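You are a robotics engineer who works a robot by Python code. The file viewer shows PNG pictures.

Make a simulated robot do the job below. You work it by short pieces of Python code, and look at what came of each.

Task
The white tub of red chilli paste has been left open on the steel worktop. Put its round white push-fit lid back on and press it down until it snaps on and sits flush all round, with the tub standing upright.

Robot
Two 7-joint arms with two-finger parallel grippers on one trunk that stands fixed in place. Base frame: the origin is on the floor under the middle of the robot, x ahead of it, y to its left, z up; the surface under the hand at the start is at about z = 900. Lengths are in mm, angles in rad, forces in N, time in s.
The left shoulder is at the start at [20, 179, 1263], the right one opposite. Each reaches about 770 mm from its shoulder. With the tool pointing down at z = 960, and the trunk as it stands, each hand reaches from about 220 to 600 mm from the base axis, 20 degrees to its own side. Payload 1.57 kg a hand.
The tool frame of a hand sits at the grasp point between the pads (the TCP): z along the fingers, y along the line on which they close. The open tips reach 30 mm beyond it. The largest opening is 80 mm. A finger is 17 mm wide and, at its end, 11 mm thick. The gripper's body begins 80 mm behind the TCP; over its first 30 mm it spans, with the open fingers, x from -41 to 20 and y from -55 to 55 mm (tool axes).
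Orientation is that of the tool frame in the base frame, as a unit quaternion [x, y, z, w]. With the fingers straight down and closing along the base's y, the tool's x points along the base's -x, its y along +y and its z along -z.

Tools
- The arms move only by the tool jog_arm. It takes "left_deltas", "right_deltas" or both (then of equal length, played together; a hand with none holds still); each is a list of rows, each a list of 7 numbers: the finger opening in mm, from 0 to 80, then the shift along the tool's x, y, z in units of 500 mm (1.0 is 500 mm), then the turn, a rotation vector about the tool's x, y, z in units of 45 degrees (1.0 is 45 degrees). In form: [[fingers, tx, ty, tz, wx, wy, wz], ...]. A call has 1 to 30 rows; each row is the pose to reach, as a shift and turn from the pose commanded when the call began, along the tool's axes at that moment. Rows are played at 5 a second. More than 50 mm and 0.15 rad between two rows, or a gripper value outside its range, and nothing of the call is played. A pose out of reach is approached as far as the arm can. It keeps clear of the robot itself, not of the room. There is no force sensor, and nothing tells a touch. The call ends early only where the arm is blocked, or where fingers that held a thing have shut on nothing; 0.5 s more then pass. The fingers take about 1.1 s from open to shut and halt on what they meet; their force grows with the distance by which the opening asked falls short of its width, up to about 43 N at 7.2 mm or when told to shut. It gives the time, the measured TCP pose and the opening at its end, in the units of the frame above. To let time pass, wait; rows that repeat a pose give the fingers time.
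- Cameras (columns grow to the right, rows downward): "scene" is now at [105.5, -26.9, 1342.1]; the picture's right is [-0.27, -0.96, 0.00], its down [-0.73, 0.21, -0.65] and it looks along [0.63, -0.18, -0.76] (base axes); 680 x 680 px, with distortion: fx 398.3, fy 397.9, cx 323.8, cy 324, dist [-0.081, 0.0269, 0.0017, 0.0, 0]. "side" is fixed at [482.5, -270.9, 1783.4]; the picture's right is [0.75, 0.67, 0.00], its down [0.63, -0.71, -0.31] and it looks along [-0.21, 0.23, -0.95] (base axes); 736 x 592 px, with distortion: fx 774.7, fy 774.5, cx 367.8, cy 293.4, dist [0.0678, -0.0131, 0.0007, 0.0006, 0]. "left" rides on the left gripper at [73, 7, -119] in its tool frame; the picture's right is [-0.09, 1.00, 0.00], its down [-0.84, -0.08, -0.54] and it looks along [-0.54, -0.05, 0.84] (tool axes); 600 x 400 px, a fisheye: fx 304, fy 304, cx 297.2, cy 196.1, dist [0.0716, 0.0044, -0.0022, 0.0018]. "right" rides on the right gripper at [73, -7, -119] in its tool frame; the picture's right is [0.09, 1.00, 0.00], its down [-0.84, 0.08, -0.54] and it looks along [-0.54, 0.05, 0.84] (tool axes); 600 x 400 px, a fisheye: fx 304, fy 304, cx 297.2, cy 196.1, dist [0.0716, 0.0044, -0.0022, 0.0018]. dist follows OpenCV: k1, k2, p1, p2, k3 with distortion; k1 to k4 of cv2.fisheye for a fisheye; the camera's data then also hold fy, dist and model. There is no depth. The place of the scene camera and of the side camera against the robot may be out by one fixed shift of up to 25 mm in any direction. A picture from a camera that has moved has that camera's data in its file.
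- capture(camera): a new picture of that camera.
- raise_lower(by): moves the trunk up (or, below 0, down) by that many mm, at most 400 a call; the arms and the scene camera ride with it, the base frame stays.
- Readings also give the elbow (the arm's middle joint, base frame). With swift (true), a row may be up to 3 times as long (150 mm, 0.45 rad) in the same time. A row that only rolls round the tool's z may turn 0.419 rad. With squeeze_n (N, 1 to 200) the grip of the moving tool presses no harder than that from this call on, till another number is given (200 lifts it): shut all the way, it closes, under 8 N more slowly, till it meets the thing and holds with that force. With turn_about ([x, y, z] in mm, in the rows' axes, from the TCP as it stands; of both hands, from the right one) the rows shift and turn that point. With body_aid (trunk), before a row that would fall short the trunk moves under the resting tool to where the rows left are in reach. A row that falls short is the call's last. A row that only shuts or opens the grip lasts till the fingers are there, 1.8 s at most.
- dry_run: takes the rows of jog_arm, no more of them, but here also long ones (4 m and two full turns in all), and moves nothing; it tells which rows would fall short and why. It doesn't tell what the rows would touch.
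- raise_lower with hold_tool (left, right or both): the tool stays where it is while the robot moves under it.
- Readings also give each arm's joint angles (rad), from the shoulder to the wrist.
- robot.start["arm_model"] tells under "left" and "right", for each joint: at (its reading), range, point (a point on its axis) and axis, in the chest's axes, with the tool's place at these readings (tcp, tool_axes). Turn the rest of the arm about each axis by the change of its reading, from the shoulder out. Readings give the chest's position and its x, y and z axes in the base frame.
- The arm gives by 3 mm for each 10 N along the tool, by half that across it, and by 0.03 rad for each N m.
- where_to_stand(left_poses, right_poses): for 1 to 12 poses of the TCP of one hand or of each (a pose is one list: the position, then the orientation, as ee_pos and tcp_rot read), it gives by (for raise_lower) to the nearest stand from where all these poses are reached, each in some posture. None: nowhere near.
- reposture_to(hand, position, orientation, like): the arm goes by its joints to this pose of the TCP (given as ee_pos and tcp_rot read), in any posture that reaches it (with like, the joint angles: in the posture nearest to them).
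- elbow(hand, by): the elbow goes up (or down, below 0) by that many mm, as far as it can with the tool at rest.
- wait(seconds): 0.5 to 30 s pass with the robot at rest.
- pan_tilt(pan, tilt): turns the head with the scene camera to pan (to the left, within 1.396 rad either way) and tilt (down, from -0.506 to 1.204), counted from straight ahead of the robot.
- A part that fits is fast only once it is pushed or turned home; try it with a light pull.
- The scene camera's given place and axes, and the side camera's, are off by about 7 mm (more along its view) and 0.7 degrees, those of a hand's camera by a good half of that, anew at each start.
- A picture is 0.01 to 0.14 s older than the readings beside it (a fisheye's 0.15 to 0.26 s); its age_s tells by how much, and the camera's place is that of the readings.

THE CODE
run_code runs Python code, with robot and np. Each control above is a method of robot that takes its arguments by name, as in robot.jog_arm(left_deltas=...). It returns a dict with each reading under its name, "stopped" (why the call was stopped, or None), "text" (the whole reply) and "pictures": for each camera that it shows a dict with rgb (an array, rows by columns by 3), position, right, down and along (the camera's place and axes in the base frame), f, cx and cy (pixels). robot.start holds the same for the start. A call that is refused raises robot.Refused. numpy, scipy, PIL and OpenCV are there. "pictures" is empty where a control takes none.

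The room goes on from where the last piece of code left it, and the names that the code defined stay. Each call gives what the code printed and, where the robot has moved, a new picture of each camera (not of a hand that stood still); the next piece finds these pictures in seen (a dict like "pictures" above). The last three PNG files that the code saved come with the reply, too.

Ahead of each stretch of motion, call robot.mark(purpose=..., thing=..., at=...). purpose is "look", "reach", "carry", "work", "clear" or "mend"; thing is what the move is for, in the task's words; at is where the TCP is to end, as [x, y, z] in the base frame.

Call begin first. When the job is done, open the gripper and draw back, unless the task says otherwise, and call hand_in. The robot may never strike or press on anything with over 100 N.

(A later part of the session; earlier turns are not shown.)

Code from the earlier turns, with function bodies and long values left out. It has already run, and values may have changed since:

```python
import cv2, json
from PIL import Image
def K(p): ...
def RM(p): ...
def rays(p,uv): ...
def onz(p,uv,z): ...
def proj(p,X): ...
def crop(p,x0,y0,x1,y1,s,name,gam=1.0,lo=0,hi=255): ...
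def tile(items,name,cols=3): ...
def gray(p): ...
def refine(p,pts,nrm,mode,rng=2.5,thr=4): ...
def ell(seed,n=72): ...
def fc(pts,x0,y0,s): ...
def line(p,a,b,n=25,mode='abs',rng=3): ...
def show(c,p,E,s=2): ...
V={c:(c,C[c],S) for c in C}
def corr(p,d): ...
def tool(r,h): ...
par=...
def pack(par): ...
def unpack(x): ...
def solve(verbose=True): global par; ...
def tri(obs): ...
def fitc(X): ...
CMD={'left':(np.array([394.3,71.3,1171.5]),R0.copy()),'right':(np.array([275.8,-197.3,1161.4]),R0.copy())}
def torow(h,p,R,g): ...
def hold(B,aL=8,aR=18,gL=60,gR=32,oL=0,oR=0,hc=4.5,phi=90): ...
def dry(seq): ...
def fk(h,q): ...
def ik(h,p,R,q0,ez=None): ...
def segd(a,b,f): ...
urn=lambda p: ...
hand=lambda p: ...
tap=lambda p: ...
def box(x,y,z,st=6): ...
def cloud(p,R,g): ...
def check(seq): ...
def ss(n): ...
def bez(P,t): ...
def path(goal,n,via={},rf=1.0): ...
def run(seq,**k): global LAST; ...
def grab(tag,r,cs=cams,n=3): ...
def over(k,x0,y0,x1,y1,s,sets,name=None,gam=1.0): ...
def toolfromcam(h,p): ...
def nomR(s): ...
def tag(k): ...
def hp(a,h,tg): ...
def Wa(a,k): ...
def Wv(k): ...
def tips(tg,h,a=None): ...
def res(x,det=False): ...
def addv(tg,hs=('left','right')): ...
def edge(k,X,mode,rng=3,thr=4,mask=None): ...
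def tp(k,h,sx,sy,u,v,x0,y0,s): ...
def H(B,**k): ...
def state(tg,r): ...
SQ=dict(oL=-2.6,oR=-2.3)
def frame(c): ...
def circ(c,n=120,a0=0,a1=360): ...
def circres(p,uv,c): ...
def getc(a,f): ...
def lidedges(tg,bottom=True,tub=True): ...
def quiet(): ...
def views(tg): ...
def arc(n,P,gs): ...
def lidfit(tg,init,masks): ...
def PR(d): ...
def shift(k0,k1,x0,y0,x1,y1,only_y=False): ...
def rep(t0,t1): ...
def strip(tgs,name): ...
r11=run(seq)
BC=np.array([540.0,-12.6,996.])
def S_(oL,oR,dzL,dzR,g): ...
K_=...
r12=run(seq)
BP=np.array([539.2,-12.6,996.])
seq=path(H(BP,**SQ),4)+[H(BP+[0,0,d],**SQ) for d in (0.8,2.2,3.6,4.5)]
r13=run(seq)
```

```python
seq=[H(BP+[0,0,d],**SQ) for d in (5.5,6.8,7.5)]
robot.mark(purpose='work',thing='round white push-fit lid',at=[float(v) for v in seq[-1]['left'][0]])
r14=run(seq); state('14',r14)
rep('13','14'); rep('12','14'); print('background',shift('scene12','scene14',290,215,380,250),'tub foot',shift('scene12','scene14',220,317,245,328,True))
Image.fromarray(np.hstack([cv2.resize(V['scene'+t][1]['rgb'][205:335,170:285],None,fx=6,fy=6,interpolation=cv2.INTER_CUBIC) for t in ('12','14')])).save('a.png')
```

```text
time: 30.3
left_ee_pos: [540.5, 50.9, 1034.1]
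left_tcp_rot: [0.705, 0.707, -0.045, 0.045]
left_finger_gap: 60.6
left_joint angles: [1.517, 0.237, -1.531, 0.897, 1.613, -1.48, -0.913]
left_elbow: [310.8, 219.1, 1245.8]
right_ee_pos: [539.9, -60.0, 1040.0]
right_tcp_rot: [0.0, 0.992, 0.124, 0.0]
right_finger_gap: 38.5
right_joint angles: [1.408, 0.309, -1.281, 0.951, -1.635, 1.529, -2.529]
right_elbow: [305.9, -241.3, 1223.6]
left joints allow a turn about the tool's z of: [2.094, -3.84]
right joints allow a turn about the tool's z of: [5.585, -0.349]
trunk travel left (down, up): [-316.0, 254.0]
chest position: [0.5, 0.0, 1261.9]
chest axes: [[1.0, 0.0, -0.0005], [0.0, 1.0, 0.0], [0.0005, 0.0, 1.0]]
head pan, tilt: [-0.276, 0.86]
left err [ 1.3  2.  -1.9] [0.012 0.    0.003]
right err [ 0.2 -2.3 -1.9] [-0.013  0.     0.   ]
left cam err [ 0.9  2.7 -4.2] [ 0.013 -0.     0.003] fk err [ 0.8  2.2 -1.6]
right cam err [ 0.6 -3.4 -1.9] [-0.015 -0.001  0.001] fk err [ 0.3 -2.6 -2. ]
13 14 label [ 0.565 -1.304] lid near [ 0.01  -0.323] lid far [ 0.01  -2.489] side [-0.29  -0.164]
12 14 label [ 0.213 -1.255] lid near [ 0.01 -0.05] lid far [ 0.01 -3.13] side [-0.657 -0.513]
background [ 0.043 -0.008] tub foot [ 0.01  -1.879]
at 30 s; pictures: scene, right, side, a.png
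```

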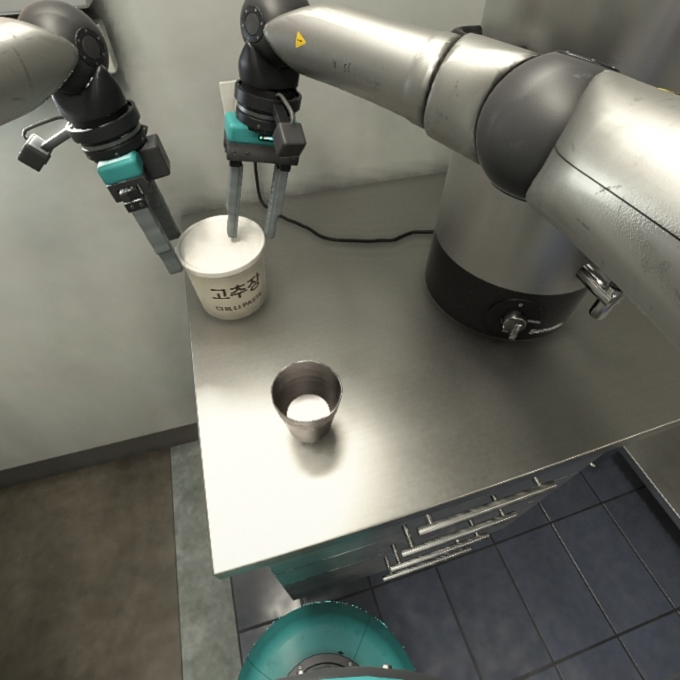

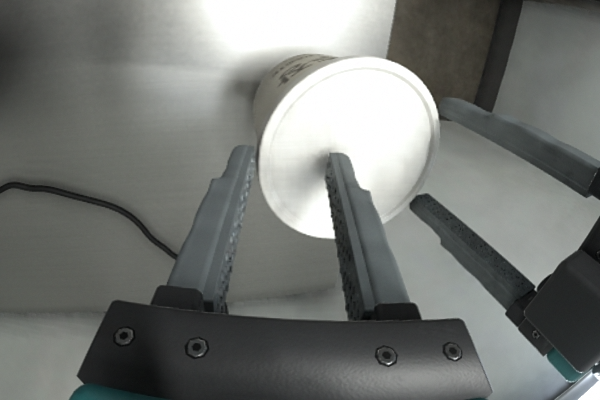

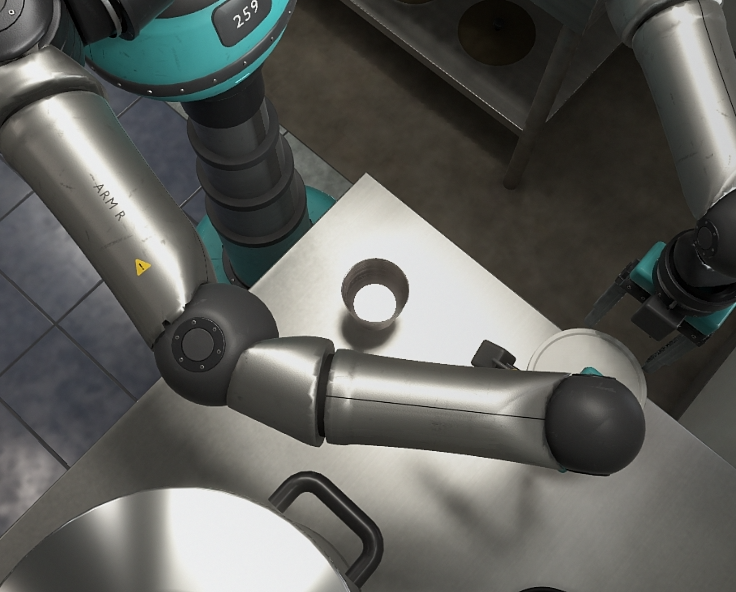

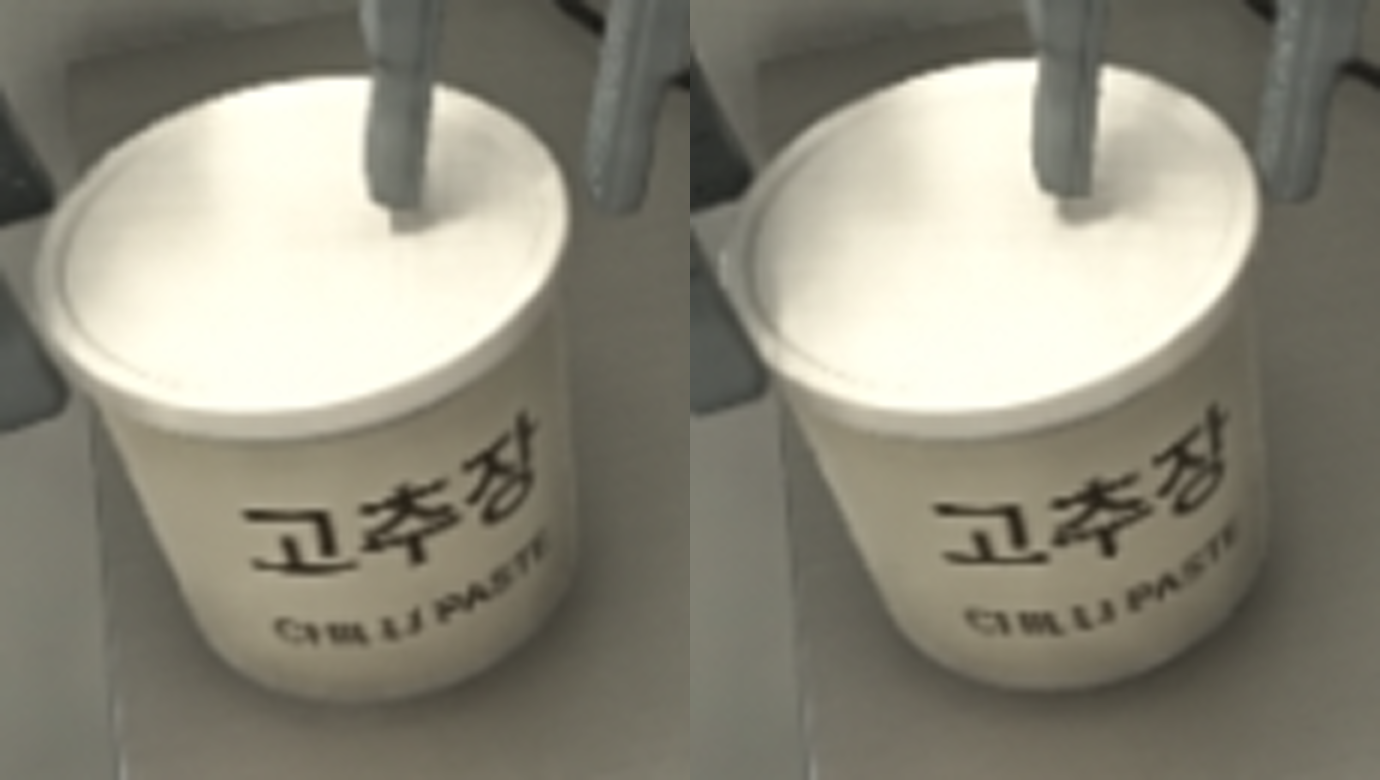

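```python
seq=[H(BP+[0,0,d],**SQ) for d in (6.3,4.2,2.0,0.4,-0.3)]
robot.mark(purpose='carry',thing='white tub of red chilli paste',at=[float(v) for v in seq[-1]['left'][0]])
r15=run(seq)
out=[H(BP+[0,0,-0.3],oL=a,oR=b) for a,b in ((-0.5,-0.3),(3,2.5))]
END={'left':np.array([440,125,1115.]),'right':np.array([405,-62,1115.])}
a=out[-1]
for t in ss(13):
    t=0.04+0.96*t
    pl=bez([a['left'][0],a['left'][0]+[0,30,40],END['left']],t); pr=bez([a['right'][0],a['right'][0]+[0,-4,55],END['right']],t)
    g=pr[2]-a['right'][0][2]>15
    out.append({'left':(pl,a['left'][1],80 if g else 60),'right':(pr,a['right'][1],80 if g else 38)})
print(check(out))
q=np.array(r15['right_joint angles']); m=[]
for s in out:
    q=ik('right',*s['right'][:2],q); pts=fk('right',q)[2]; m.append([segd(pts[3],pts[5],f) for f in (urn,hand,tap)])
m=np.min(m,0); d=dry(out)['text']; print(m,d)
if r15['stopped'] is None and m.min()>55 and d.startswith('every'):
    robot.mark(purpose='clear',thing='round white push-fit lid',at=[float(v) for v in END['left']])
    r16=run(out); state('16',r16)
    crop(V['scene16'][1],160,195,300,340,6,'a.png'); crop(V['side16'][1],500,310,665,470,6,'b.png')
```

```text
time: 31.4
left_ee_pos: [539.8, 50.5, 1031.1]
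left_tcp_rot: [0.705, 0.706, -0.045, 0.05]
left_finger_gap: 60.3
left_joint angles: [1.508, 0.237, -1.529, 0.894, 1.607, -1.47, -0.92]
left_elbow: [307.9, 221.0, 1243.9]
right_ee_pos: [539.5, -60.2, 1035.2]
right_tcp_rot: [0.003, 0.992, 0.124, 0.002]
right_finger_gap: 38.4
right_joint angles: [1.401, 0.309, -1.283, 0.948, -1.641, 1.518, -2.532]
right_elbow: [301.8, -246.1, 1220.3]
left joints allow a turn about the tool's z of: [2.094, -3.84]
right joints allow a turn about the tool's z of: [5.585, -0.349]
trunk travel left (down, up): [-316.0, 254.0]
chest position: [-0.4, -0.1, 1262.0]
chest axes: [[1.0, 0.0, 0.0003], [0.0, 1.0, 0.0001], [-0.0003, -0.0001, 1.0]]
head pan, tilt: [-0.276, 0.86]
left err [0.6 1.6 2.9] [ 0.005 -0.007  0.002]
right err [-0.2 -2.5  1.1] [-0.013 -0.003 -0.006]
{'hh': np.float64(34.347962635101965), 'cup': np.float64(113.95886329720562), 'tub': np.float64(2.3411348927489826), 'z': np.float64(996.5765333685647), 'left': (np.float64(18.7), 0.0), 'right': (np.float64(20.9), 0.0)}
[ 80.613  62.065 162.021] every row is in reach
time: 34.9
left_ee_pos: [439.4, 123.8, 1113.9]
left_tcp_rot: [0.706, 0.705, -0.048, 0.051]
left_finger_gap: 79.8
left_joint angles: [1.639, 0.719, -1.466, 1.641, 1.714, -1.6, -0.634]
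left_elbow: [258.6, 352.9, 1280.1]
right_ee_pos: [405.6, -61.7, 1113.7]
right_tcp_rot: [0.0, 0.992, 0.129, 0.001]
right_finger_gap: 80.3
right_joint angles: [1.426, 0.644, -1.194, 1.794, -1.511, 1.644, -2.0]
right_elbow: [269.9, -334.5, 1236.9]
left joints allow a turn about the tool's z of: [2.269, -3.665]
right joints allow a turn about the tool's z of: [5.061, -0.873]
trunk travel left (down, up): [-316.0, 254.0]
chest position: [0.3, -0.2, 1263.7]
chest axes: [[1.0, 0.0, 0.0], [0.0, 1.0, 0.0], [0.0, 0.0, 1.0]]
head pan, tilt: [-0.276, 0.86]
left err [-0.6 -1.2 -1.1] [-0.001 -0.004 -0.001]
right err [ 0.6  0.3 -1.3] [-0.003 -0.002 -0.   ]
left cam err [-1.4  0.3 -1.2] [-0.    -0.004 -0.002] fk err [-0.2 -1.   0.7]
right cam err [-0.2  0.6  0.6] [-0.004 -0.003  0.   ] fk err [ 0.1  1.1 -0.1]
at 35 s; pictures: scene, right, left, side, a.png, b.png
```

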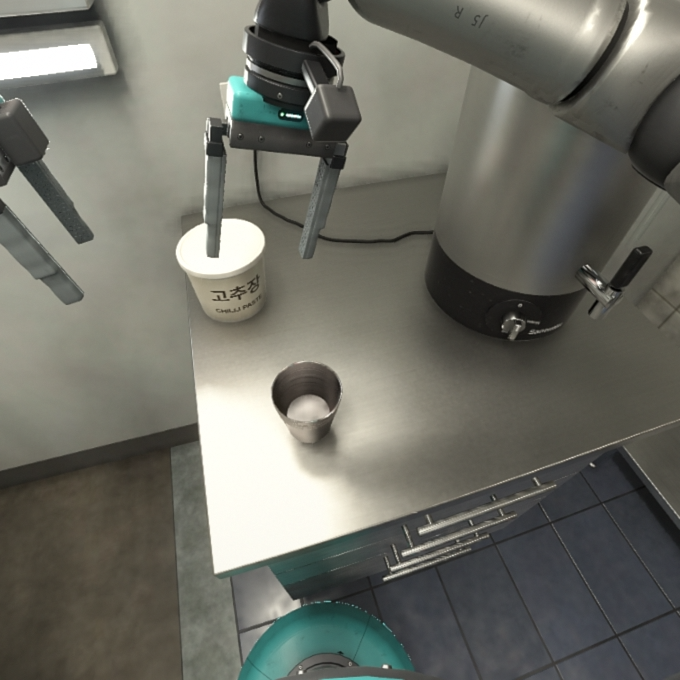

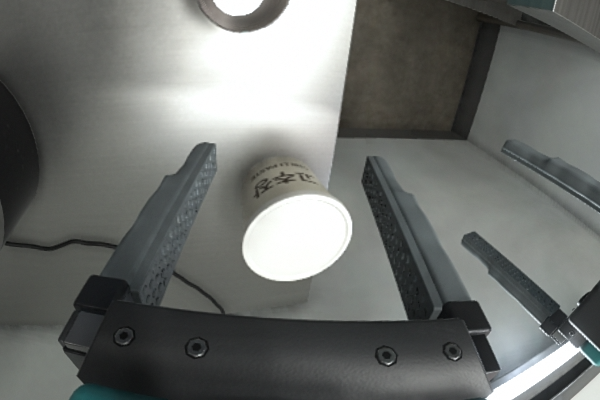

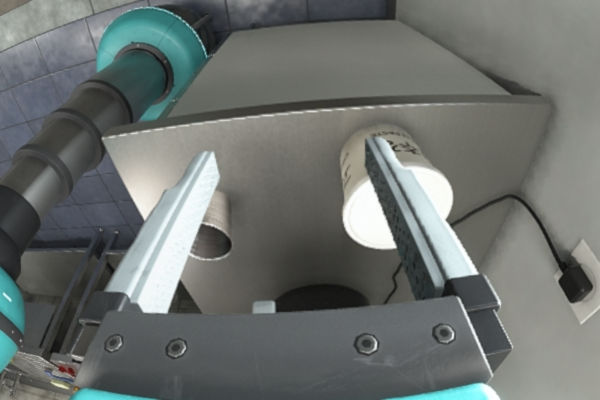

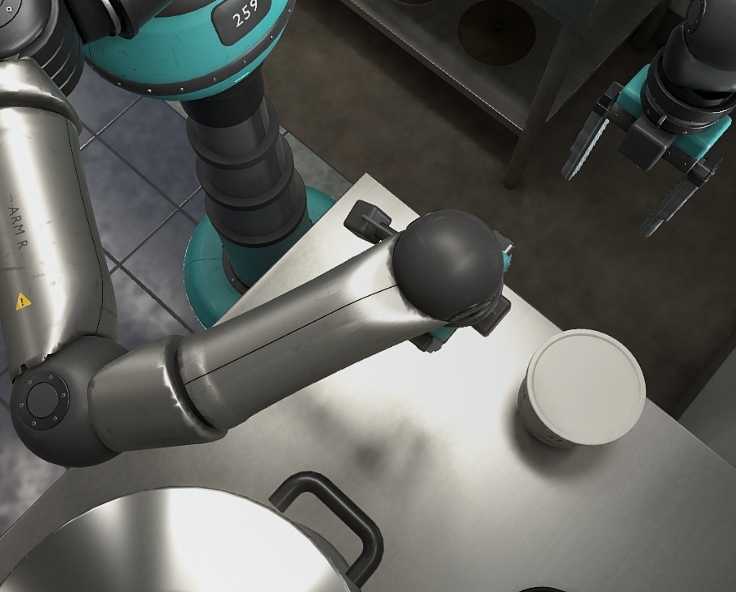

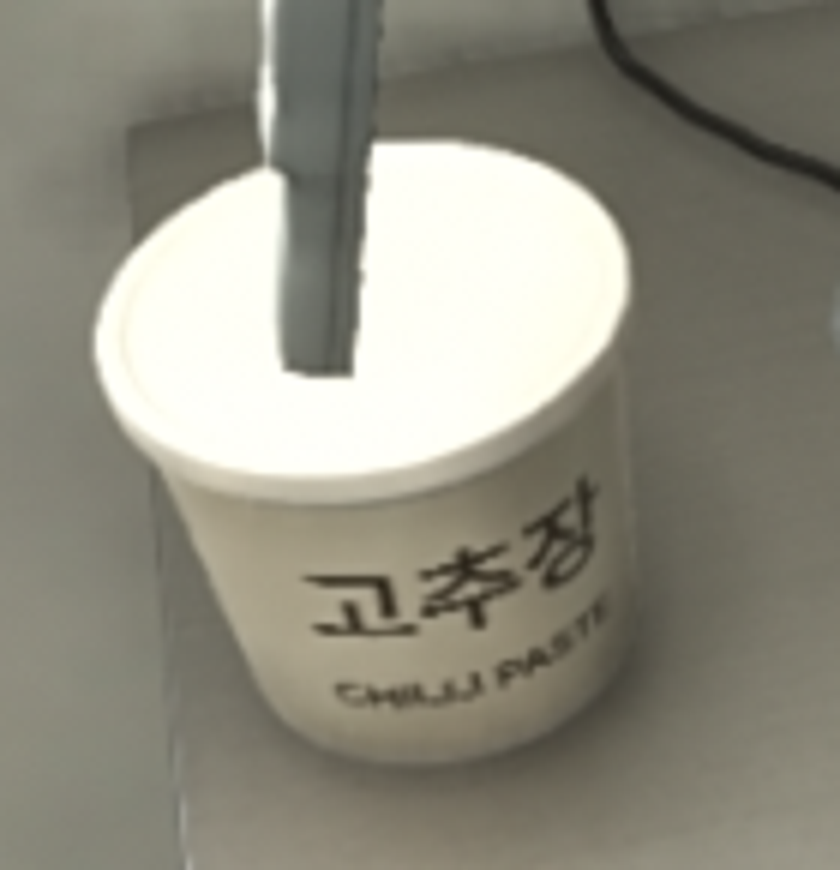

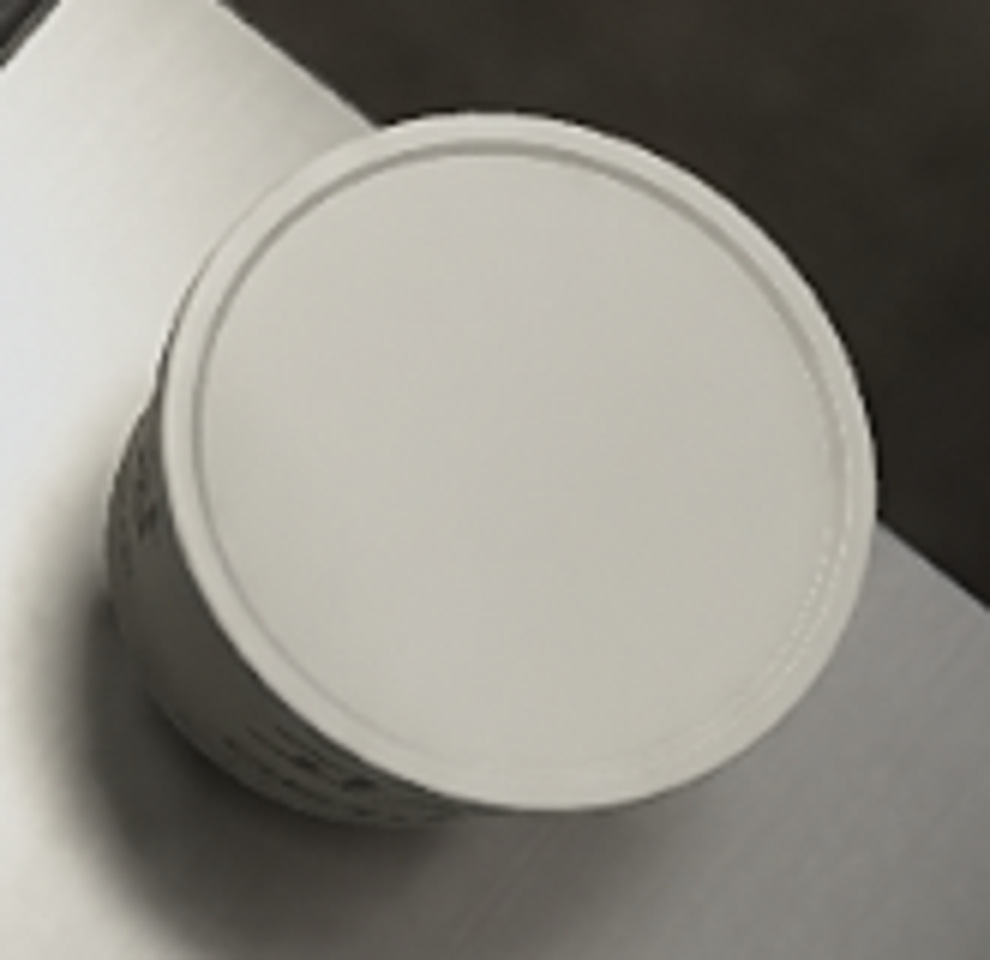

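```python
MS2={'right':(3.5,0,360,None),'left':(3.5,0,360,lambda u,v:((u<385)&(v>205))|((u>435)&(v<215)&(v>180))),'scene':(1.8,0,360,lambda u,v:~((u>202)&(u<226)&(v<240))),'side':(2.5,0,360,None)}
lidfit('16',par['L10'],MS2); print('resting',par['L9'],'pressed',par['L10'])
rep('12','16')
print('cup',shift('scene','scene16',268,358,346,385),'urn knob',shift('scene','scene16',495,300,540,342),'tap',shift('scene','scene16',605,245,655,300))
```

```text
[ 540.049  -11.61  1004.621   -0.002   -0.007] [ 540.509  -11.656 1001.371   55.368] offset [-0.402  0.026 -5.329]
resting [ 540.377  -11.38  1005.518   -0.002   -0.005] pressed [ 540.376  -11.676 1004.387    0.005   -0.005]
12 16 label [0.085 0.646] lid near [0.01  0.774] lid far [0.01  0.736] side [-0.024 -0.025]
cup [ 0.018 -0.025] urn knob [-0.118 -0.023] tap [-0.207 -0.193]
at 35 s; pictures: none, as the robot has not moved
```

Request:
hand_in()

```text
Handed in.
```

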